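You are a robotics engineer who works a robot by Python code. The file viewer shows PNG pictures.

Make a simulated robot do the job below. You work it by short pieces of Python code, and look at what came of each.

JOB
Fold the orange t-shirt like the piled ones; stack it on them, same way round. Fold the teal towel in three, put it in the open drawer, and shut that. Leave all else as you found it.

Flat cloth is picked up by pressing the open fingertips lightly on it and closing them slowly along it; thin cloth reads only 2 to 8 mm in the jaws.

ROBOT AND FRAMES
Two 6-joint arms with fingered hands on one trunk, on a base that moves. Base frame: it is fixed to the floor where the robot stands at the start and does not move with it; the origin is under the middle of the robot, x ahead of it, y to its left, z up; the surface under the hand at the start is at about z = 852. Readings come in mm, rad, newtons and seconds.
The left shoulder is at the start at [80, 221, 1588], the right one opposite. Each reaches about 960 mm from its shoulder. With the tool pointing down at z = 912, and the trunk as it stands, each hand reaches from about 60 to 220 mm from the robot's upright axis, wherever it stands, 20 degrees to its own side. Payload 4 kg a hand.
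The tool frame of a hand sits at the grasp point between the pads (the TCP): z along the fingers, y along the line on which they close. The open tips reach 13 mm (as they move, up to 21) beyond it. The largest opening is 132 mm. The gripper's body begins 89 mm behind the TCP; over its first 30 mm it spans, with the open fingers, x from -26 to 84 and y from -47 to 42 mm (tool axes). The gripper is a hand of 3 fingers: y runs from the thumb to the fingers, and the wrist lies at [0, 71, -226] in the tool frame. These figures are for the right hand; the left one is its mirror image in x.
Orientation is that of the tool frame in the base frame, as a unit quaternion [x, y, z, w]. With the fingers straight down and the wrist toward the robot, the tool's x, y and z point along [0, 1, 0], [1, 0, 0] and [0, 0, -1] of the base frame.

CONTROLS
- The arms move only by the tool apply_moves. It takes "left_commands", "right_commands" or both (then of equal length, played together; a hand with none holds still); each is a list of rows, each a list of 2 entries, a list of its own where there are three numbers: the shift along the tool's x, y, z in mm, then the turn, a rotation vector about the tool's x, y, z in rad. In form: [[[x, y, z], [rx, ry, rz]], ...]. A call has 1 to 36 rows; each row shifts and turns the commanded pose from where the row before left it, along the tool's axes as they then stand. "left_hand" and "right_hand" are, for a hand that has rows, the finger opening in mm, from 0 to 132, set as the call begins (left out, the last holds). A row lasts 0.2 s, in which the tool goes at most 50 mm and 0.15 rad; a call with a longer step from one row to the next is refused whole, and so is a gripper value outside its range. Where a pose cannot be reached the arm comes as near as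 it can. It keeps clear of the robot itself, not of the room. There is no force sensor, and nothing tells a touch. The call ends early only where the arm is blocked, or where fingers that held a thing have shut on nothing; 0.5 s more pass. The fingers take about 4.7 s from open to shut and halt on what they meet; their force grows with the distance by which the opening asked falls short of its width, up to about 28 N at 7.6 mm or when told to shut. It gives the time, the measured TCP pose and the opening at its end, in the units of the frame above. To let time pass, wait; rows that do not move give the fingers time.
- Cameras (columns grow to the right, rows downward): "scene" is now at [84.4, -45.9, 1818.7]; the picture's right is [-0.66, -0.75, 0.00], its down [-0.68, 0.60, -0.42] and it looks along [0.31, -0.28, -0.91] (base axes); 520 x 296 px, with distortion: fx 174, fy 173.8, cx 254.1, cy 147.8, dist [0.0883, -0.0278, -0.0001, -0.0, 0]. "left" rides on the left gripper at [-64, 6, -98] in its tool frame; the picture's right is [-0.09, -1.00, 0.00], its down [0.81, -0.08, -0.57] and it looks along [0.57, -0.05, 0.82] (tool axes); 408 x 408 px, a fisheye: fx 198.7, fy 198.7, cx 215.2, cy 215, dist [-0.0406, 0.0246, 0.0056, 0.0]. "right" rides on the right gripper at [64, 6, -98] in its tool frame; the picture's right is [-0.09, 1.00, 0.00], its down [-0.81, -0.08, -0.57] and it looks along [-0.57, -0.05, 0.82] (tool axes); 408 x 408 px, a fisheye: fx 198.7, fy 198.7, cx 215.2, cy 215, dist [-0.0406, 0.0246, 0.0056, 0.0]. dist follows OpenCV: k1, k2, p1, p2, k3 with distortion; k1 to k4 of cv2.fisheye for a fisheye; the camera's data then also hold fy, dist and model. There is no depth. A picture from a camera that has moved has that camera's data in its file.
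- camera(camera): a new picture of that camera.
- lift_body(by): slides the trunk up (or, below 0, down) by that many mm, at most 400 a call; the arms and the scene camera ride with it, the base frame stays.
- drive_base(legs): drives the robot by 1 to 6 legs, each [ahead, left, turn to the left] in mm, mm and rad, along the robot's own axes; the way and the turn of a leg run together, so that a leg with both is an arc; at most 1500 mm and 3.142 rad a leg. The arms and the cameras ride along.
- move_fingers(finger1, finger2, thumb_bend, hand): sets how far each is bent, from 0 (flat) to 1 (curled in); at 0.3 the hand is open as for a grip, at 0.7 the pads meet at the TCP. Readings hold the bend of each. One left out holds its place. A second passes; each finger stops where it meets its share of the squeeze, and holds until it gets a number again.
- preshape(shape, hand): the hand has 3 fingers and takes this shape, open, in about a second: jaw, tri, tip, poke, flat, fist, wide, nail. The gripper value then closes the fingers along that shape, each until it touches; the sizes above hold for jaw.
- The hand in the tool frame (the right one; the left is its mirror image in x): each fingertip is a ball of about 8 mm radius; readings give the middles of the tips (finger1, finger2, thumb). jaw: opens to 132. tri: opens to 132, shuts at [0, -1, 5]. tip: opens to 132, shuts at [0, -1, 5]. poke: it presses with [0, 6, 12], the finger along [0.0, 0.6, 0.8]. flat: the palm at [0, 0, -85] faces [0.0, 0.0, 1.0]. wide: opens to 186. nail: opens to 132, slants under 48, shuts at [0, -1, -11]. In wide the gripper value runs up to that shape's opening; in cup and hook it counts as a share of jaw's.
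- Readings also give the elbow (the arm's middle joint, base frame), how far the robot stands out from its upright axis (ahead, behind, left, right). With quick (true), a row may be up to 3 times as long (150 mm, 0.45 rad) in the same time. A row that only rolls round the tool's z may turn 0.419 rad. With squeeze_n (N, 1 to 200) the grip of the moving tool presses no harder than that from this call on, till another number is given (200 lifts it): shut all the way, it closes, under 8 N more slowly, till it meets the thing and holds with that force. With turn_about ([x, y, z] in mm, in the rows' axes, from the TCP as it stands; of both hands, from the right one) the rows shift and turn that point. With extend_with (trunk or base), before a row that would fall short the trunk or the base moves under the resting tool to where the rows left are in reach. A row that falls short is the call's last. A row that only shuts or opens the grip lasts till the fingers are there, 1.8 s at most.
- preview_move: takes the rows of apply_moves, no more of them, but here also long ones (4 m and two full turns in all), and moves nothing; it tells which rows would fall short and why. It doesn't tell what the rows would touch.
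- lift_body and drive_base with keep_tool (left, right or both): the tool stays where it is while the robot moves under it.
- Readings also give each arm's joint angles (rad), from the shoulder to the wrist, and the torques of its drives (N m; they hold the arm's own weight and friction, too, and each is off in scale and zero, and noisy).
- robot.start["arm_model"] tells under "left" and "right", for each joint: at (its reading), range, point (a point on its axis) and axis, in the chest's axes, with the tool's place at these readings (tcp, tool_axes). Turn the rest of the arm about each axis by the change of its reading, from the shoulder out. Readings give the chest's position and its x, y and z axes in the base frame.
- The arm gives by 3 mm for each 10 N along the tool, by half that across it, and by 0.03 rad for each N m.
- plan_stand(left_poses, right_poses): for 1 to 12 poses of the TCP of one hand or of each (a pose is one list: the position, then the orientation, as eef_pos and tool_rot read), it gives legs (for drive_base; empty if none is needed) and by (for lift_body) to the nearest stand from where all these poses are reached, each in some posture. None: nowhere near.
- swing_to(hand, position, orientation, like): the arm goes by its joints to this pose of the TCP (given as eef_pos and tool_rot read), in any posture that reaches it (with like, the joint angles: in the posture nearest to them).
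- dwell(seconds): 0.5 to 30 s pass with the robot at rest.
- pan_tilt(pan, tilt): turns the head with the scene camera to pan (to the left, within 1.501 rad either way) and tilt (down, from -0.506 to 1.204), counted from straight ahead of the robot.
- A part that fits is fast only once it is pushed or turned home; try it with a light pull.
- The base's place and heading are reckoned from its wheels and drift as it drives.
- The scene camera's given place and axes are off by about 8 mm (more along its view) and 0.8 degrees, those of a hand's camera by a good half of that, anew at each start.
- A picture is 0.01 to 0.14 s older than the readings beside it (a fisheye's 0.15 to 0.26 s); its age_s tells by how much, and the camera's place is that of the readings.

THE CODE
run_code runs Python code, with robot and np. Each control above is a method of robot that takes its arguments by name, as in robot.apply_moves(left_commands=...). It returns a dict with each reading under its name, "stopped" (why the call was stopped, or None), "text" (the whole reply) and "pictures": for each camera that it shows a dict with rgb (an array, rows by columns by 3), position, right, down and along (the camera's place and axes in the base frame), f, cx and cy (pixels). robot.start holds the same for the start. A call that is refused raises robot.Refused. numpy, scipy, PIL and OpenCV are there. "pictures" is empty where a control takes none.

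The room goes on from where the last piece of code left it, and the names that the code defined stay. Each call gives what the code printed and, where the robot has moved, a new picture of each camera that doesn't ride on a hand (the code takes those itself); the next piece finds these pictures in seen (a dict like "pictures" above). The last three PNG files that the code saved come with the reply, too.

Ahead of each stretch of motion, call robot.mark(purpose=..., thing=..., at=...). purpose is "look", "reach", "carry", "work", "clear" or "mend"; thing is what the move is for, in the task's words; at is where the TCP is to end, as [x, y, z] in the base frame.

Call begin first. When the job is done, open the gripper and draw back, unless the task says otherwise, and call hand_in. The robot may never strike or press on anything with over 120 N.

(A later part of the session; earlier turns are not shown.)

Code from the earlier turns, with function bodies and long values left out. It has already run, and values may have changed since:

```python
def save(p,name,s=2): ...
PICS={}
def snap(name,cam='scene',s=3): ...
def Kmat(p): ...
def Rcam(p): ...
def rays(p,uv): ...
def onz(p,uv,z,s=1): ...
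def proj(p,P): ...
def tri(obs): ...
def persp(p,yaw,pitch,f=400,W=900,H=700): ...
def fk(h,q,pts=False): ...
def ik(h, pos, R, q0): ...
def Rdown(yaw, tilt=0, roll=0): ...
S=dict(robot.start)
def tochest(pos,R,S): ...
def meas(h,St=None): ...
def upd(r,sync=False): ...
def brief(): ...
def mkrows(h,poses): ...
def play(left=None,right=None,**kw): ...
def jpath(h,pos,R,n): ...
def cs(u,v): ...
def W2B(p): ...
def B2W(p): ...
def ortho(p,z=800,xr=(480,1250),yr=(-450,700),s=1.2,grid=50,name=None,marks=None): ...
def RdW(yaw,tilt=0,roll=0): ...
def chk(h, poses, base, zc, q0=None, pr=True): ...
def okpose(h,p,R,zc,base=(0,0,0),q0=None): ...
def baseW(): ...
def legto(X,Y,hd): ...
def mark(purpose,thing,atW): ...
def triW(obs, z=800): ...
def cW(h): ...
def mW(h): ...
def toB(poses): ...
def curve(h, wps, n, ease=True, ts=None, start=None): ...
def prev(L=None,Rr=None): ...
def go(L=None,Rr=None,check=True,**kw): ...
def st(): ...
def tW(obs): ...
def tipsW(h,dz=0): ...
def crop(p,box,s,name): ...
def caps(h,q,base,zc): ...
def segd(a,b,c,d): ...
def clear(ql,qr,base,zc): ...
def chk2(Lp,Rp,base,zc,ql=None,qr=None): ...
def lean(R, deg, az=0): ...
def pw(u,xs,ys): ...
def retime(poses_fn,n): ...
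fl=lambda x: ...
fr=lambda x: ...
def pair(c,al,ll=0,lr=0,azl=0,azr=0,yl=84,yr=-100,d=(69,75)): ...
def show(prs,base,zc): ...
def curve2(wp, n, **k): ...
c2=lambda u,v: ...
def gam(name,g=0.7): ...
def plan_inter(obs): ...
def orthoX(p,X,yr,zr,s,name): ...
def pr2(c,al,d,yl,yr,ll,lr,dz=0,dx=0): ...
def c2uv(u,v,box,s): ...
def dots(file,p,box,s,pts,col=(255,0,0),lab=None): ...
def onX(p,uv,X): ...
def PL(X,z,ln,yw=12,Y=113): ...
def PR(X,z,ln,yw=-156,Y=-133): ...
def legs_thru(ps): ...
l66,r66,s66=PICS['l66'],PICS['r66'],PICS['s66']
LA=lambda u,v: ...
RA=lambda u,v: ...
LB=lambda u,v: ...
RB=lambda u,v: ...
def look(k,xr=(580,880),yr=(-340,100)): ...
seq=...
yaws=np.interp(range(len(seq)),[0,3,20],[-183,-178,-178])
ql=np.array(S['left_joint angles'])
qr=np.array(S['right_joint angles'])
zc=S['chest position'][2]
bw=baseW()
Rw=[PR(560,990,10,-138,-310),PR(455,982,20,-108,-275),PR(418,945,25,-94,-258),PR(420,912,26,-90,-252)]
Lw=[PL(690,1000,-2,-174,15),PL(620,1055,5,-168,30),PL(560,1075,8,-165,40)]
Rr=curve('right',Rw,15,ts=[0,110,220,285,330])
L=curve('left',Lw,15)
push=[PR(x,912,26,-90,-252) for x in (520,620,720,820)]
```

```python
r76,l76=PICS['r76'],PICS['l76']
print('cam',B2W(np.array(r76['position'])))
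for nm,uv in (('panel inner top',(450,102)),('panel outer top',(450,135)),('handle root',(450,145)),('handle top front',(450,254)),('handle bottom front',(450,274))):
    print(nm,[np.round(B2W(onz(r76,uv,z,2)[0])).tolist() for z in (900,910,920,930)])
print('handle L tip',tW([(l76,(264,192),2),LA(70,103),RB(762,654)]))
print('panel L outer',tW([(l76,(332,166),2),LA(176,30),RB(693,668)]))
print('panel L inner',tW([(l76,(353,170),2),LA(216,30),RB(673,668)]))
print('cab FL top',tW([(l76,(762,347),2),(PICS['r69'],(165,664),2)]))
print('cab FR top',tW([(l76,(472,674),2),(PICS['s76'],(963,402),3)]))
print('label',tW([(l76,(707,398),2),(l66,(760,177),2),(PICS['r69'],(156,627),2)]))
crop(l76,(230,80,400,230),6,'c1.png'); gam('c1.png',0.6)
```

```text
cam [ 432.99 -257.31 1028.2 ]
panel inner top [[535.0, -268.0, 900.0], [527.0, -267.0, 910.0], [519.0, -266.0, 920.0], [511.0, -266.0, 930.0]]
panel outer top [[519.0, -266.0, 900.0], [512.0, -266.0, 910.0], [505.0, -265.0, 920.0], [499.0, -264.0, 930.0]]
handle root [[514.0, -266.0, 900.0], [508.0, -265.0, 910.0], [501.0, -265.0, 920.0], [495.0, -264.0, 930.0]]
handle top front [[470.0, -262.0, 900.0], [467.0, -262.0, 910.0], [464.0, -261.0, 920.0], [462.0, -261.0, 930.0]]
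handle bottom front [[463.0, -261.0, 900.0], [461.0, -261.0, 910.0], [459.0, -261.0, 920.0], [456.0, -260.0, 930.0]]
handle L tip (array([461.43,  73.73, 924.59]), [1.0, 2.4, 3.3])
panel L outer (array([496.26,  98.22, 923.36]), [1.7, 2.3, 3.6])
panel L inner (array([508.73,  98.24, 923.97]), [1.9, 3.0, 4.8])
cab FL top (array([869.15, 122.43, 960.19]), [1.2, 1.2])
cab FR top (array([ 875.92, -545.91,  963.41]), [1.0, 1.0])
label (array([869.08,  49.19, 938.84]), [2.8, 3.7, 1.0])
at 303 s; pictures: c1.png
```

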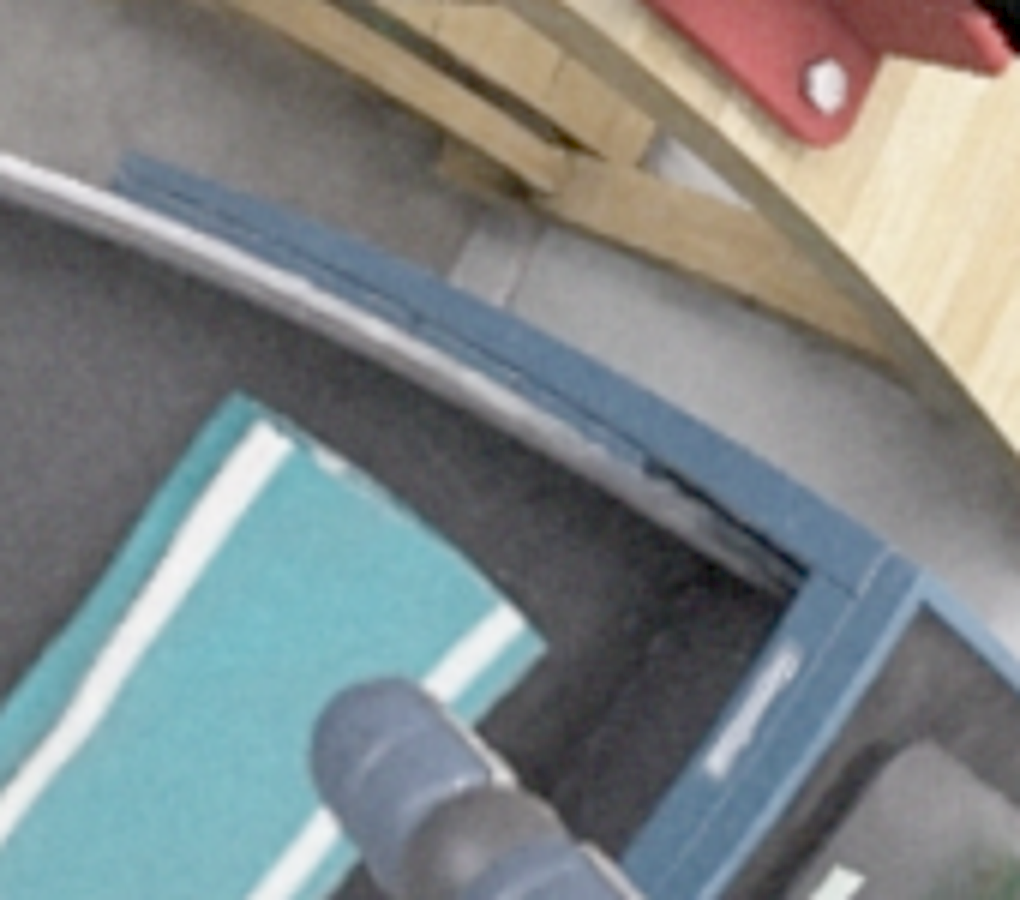

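```python
steps=[7,8,8,10,14,18,22,24,24,24,24,24,24,24,24,22,20,17,14,11,8,5]
xs=420+np.cumsum(steps); print(xs[-1])
Rr=[PR(x,912,26,-90,-252) for x in xs]
mark('work','drawer',(812,-252,912))
go(None,Rr); st()
snap('r77','right',2); snap('l77','left',2); snap('s77','scene',3)
```

```text
796
preview [(24.0, 0.0)] every row is in reach
left W [ 560.25   40.36 1075.1 ] err [0.25 0.36 0.1 ] roterr 0.005 w 80.3 tips [[-12.0, 47.9, 5.6], [11.8, 47.5, 5.9], [0.7, -50.1, 3.8]] tip z [1054.58 1055.11 1070.25] 
   q [-0.28 -0.31  2.21 -0.43 -1.17 -2.54] tq [-0.05  2.32  5.35 -0.13  0.33 -0.32]
right W [ 794.5  -251.35  911.5 ] err [-1.5   0.65 -0.5 ] roterr 0.007 w 0.0 tips [[11.7, 2.6, 5.3], [-11.7, 4.4, 4.1], [-0.1, -4.9, 2.7]] tip z [903.79 894.76 901.01] 
   q [-0.07  0.39  0.89  0.84 -1.    1.07] tq [-0.64 18.67  7.74  0.39  0.82 -0.4 ]
t 307.8 base [ 126.49 -120.68   -1.6 ] chest z 1583.6 stopped None
at 308 s; pictures: scene, r77.png, l77.png, s77.png
```

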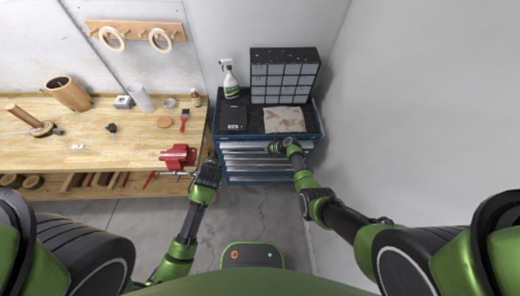

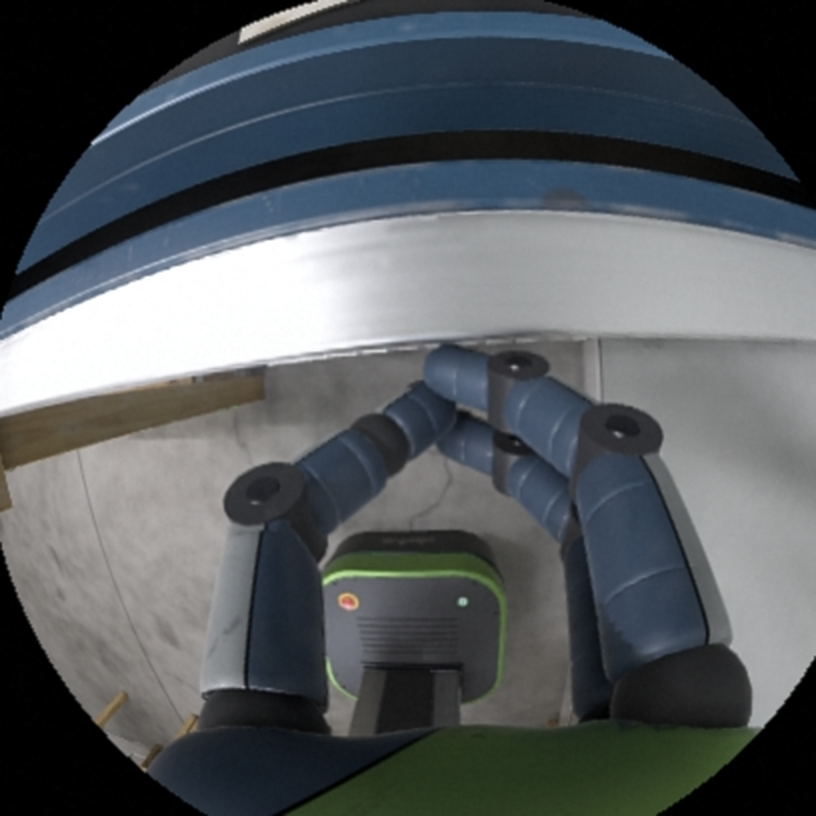

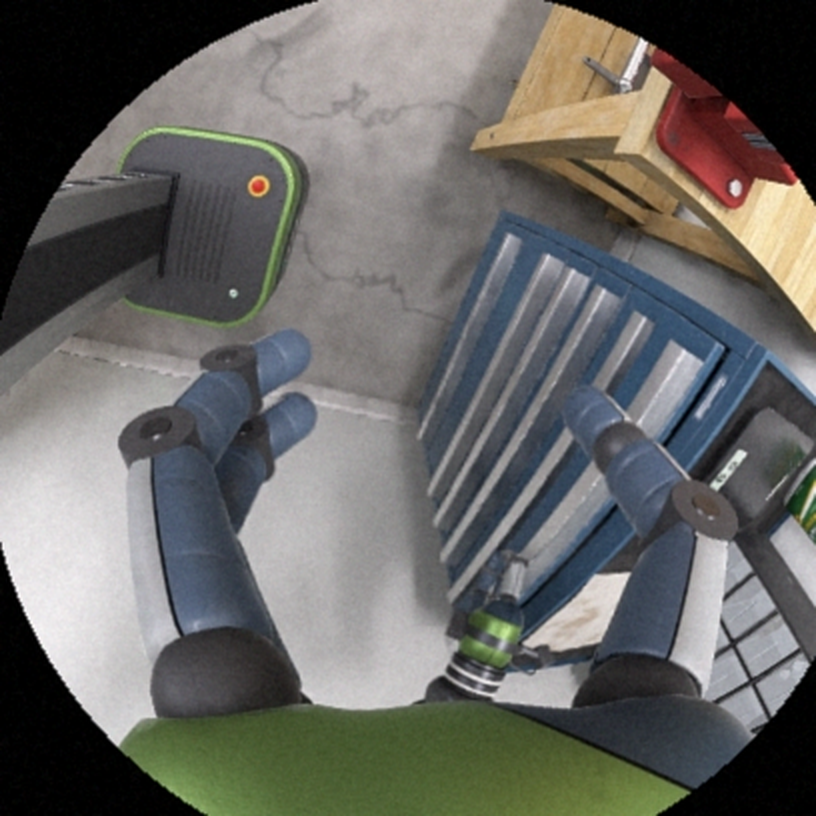

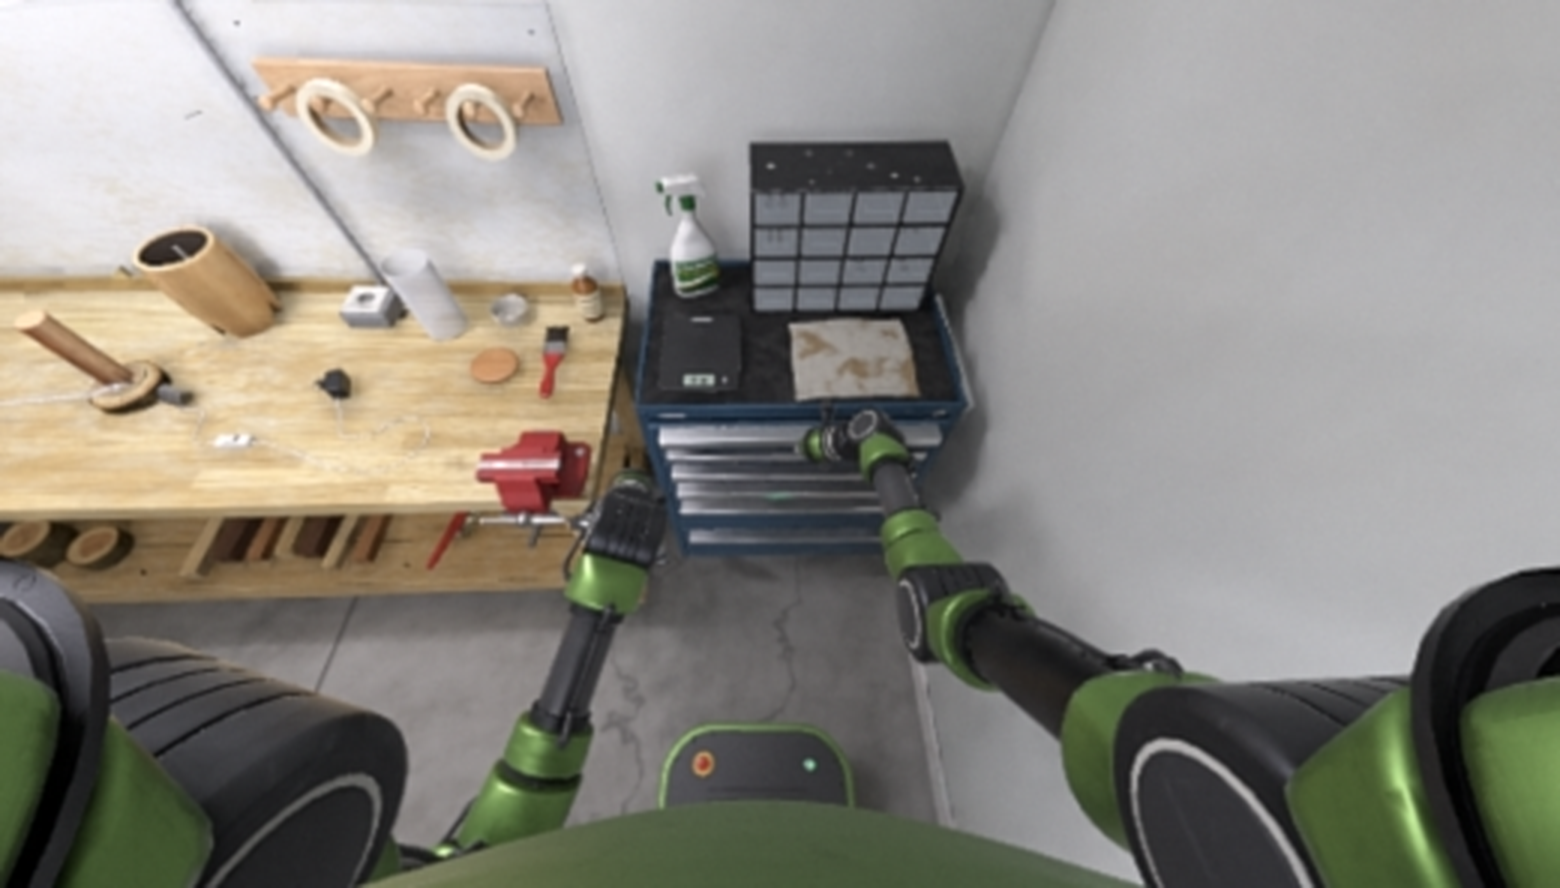

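```python
r77=PICS['r77']
for nm,uv in (('rail bottom',(450,133)),('panel inner top',(450,162)),('panel outer top',(450,204)),('handle top front',(450,334))):
    print(nm,[np.round(B2W(onz(r77,uv,z,2)[0])).tolist() for z in (925,930)])
Rr=[PR(x,912,26,-90,-252) for x in (801,807,812,815,817)]
mark('work','drawer',(815,-252,912))
go(None,Rr); st()
snap('r78','right',2); snap('l78','left',2)
```

```text
rail bottom [[878.0, -264.0, 925.0], [874.0, -263.0, 930.0]]
panel inner top [[867.0, -263.0, 925.0], [864.0, -262.0, 930.0]]
panel outer top [[853.0, -261.0, 925.0], [851.0, -261.0, 930.0]]
handle top front [[817.0, -258.0, 925.0], [817.0, -258.0, 930.0]]
preview [(6.0, 0.0)] every row is in reach
left W [ 559.77   40.21 1075.2 ] err [-0.23  0.21  0.2 ] roterr 0.005 w 80.3 tips [[-12.0, 47.9, 5.6], [11.8, 47.5, 5.9], [0.7, -50.1, 3.8]] tip z [1054.68 1055.21 1070.35] 
   q [-0.28 -0.31  2.21 -0.43 -1.17 -2.54] tq [ 0.8   2.87  5.24 -0.12  0.37 -0.27]
right W [ 815.61 -252.14  911.9 ] err [-1.39 -0.14 -0.1 ] roterr 0.006 w 0.0 tips [[11.7, 2.6, 5.3], [-11.7, 4.4, 4.1], [-0.1, -4.9, 2.7]] tip z [904.23 895.14 901.4 ] 
   q [-0.07  0.47  0.75  0.87 -0.96  1.02] tq [-1.   18.43  6.92  0.47  0.63 -0.28]
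t 309.1 base [ 126.49 -120.68   -1.6 ] chest z 1583.6 stopped None
at 309 s; pictures: scene, r78.png, l78.png
```

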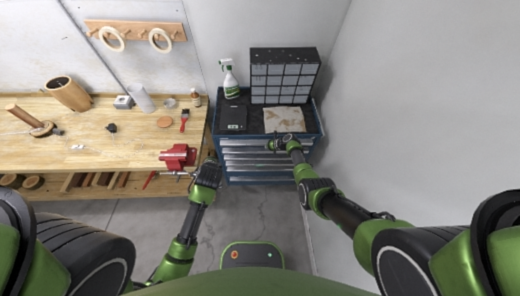

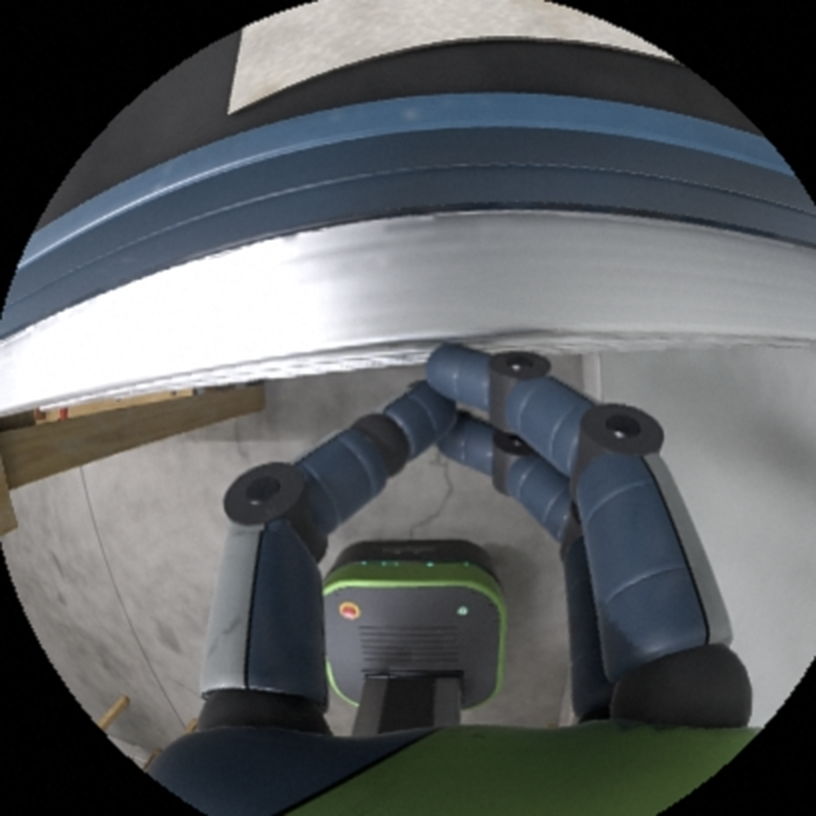

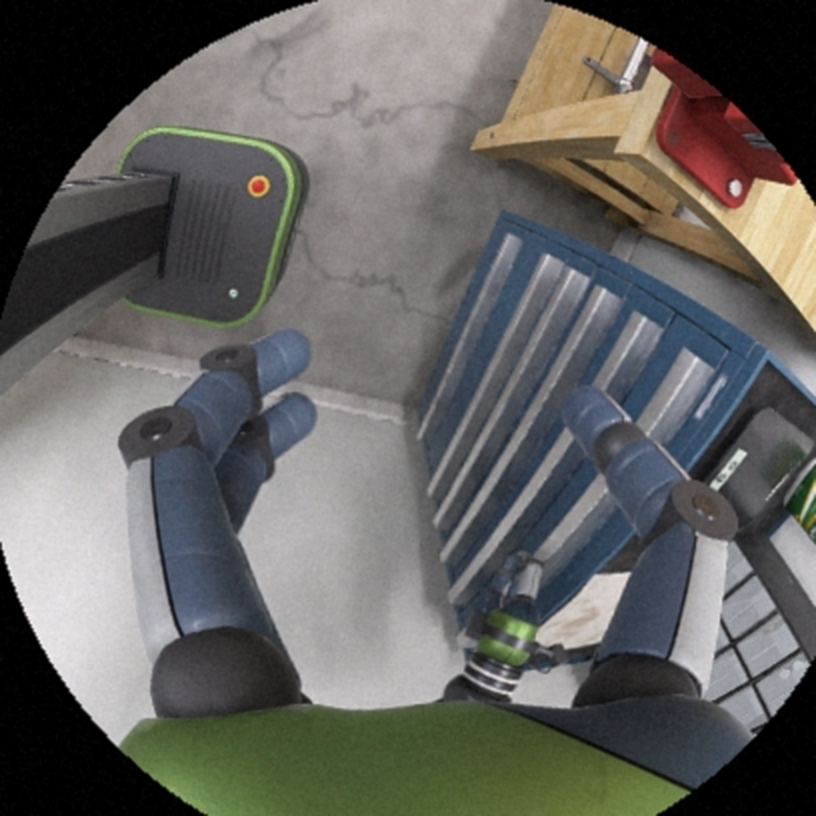

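```python
mark('work','drawer',(817,-252,912))
go(None,[PR(819,912,26,-90,-252),PR(820.5,912,26,-90,-252)]); st()
snap('r79','right',2)
```

```text
preview [(2.0, 0.0)] every row is in reach
left W [ 559.07   39.78 1075.5 ] err [-0.93 -0.22  0.5 ] roterr 0.005 w 80.3 tips [[-12.0, 47.9, 5.6], [11.8, 47.5, 5.9], [0.7, -50.1, 3.8]] tip z [1054.98 1055.5  1070.66] 
   q [-0.28 -0.31  2.21 -0.43 -1.17 -2.54] tq [ 0.49  3.15  5.63 -0.08  0.39 -0.31]
right W [ 816.05 -252.21  911.3 ] err [-4.45 -0.21 -0.7 ] roterr 0.008 w 0.0 tips [[11.8, 3.7, 3.9], [-11.7, 4.4, 4.1], [-0.1, -4.9, 2.7]] tip z [904.9  894.56 900.8 ] 
   q [-0.07  0.49  0.72  0.87 -0.96  1.01] tq [-1.47 21.77  8.4   0.7   1.69 -0.84]
t 309.9 base [ 126.4  -120.71   -1.6 ] chest z 1583.6 stopped None
at 310 s; pictures: scene, r79.png
```

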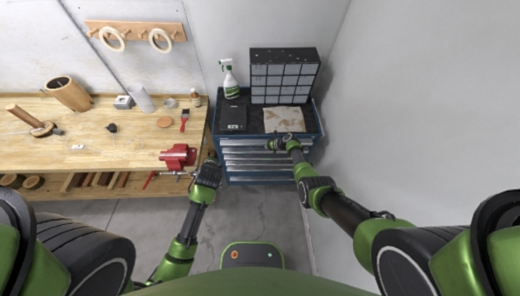

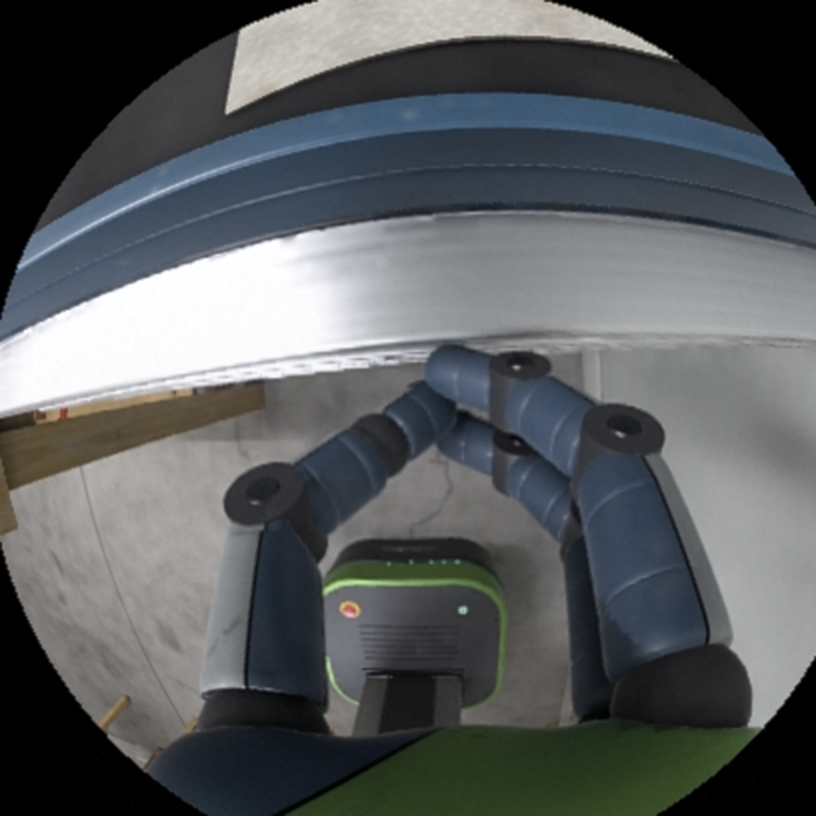

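```python
Rr=curve('right',[PR(765,920,26,-90,-254),PR(650,985,20,-100,-275),PR(560,1060,12,-115,-295)],13)
mark('clear','drawer',Rr[-1][0])
go(None,Rr,right_hand=80); st()
snap('s80','scene',3); snap('l80','left',2); snap('r80','right',2)
print(np.abs(PICS['l80']['rgb'].astype(float)[150:230,310:400]-PICS['l78']['rgb'].astype(float)[150:230,310:400]).mean())
```

```text
preview [(30.7, 0.07)] every row is in reach
left W [ 560.22   40.14 1075.  ] err [0.22 0.14 0.  ] roterr 0.005 w 80.3 tips [[-12.0, 47.9, 5.6], [11.8, 47.5, 5.9], [0.7, -50.1, 3.8]] tip z [1054.48 1055.01 1070.15] 
   q [-0.28 -0.31  2.21 -0.42 -1.17 -2.54] tq [-0.13  2.68  6.08 -0.16  0.37 -0.28]
right W [ 559.51 -295.16 1060.1 ] err [-0.49 -0.16  0.1 ] roterr 0.006 w 79.9 tips [[11.4, 47.9, 4.8], [-12.5, 47.6, 5.9], [-0.6, -49.2, 3.9]] tip z [1045.41 1039.72 1052.5 ] 
   q [ 0.04 -0.26  2.12  0.66 -1.4   1.92] tq [-0.83  4.59  7.15  0.41  0.19 -0.04]
t 313.9 base [ 126.49 -120.68   -1.6 ] chest z 1583.6 stopped None
3.745648148148148
at 314 s; pictures: scene, s80.png, l80.png, r80.png
```

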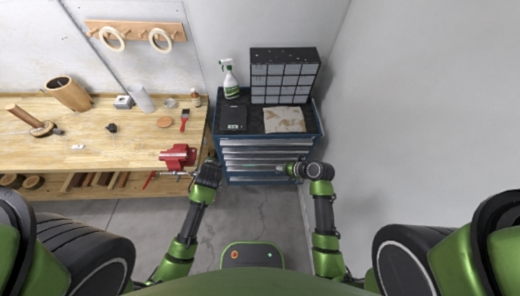

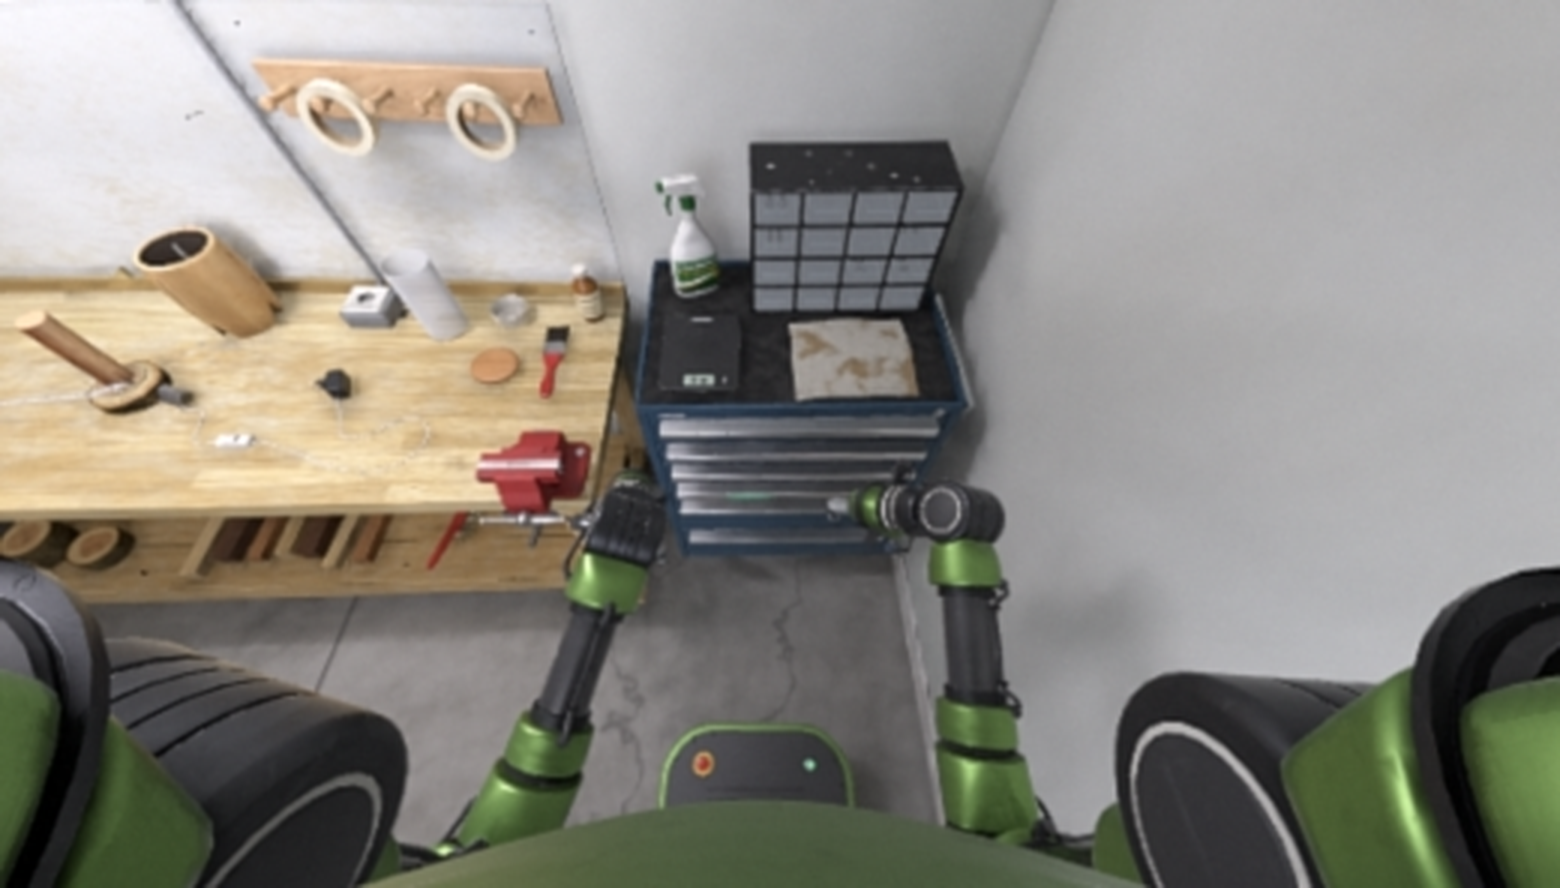

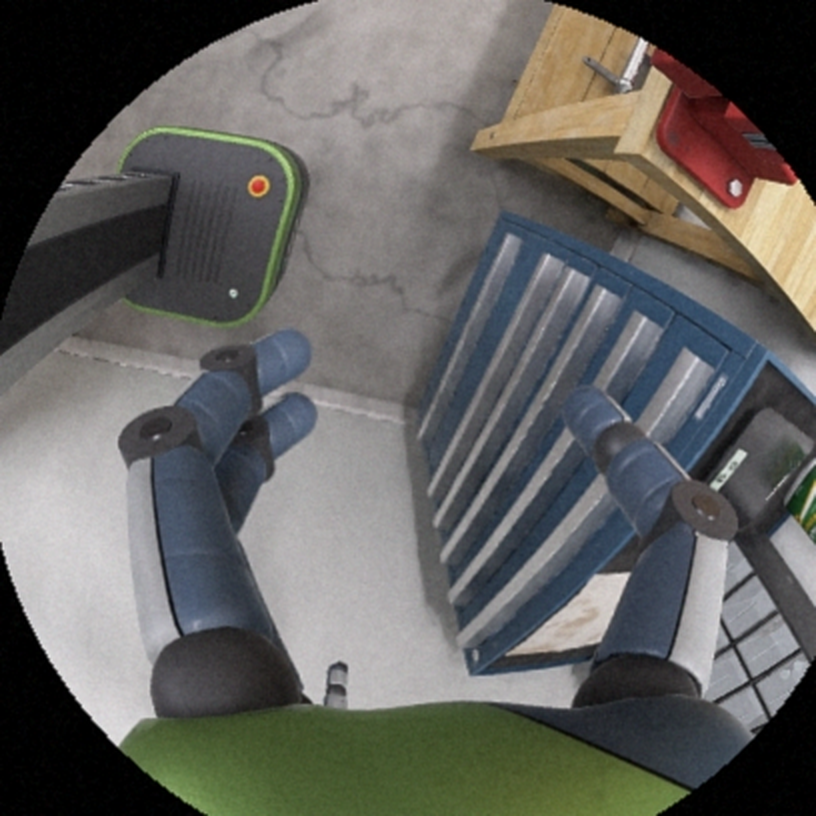

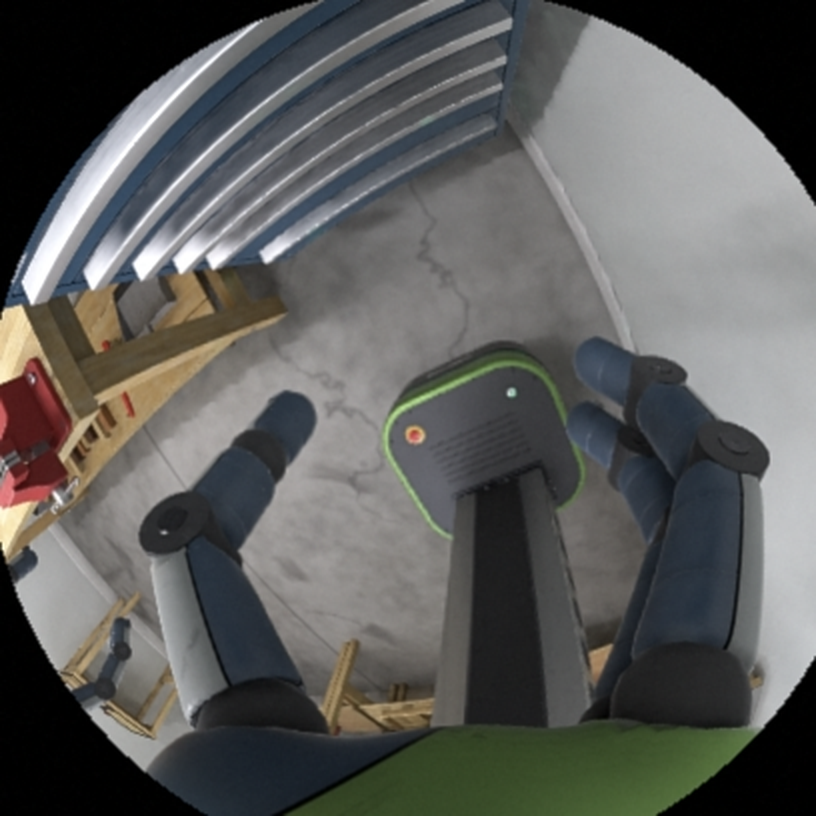

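Request:
hand_in()

```text
Handed in.
```

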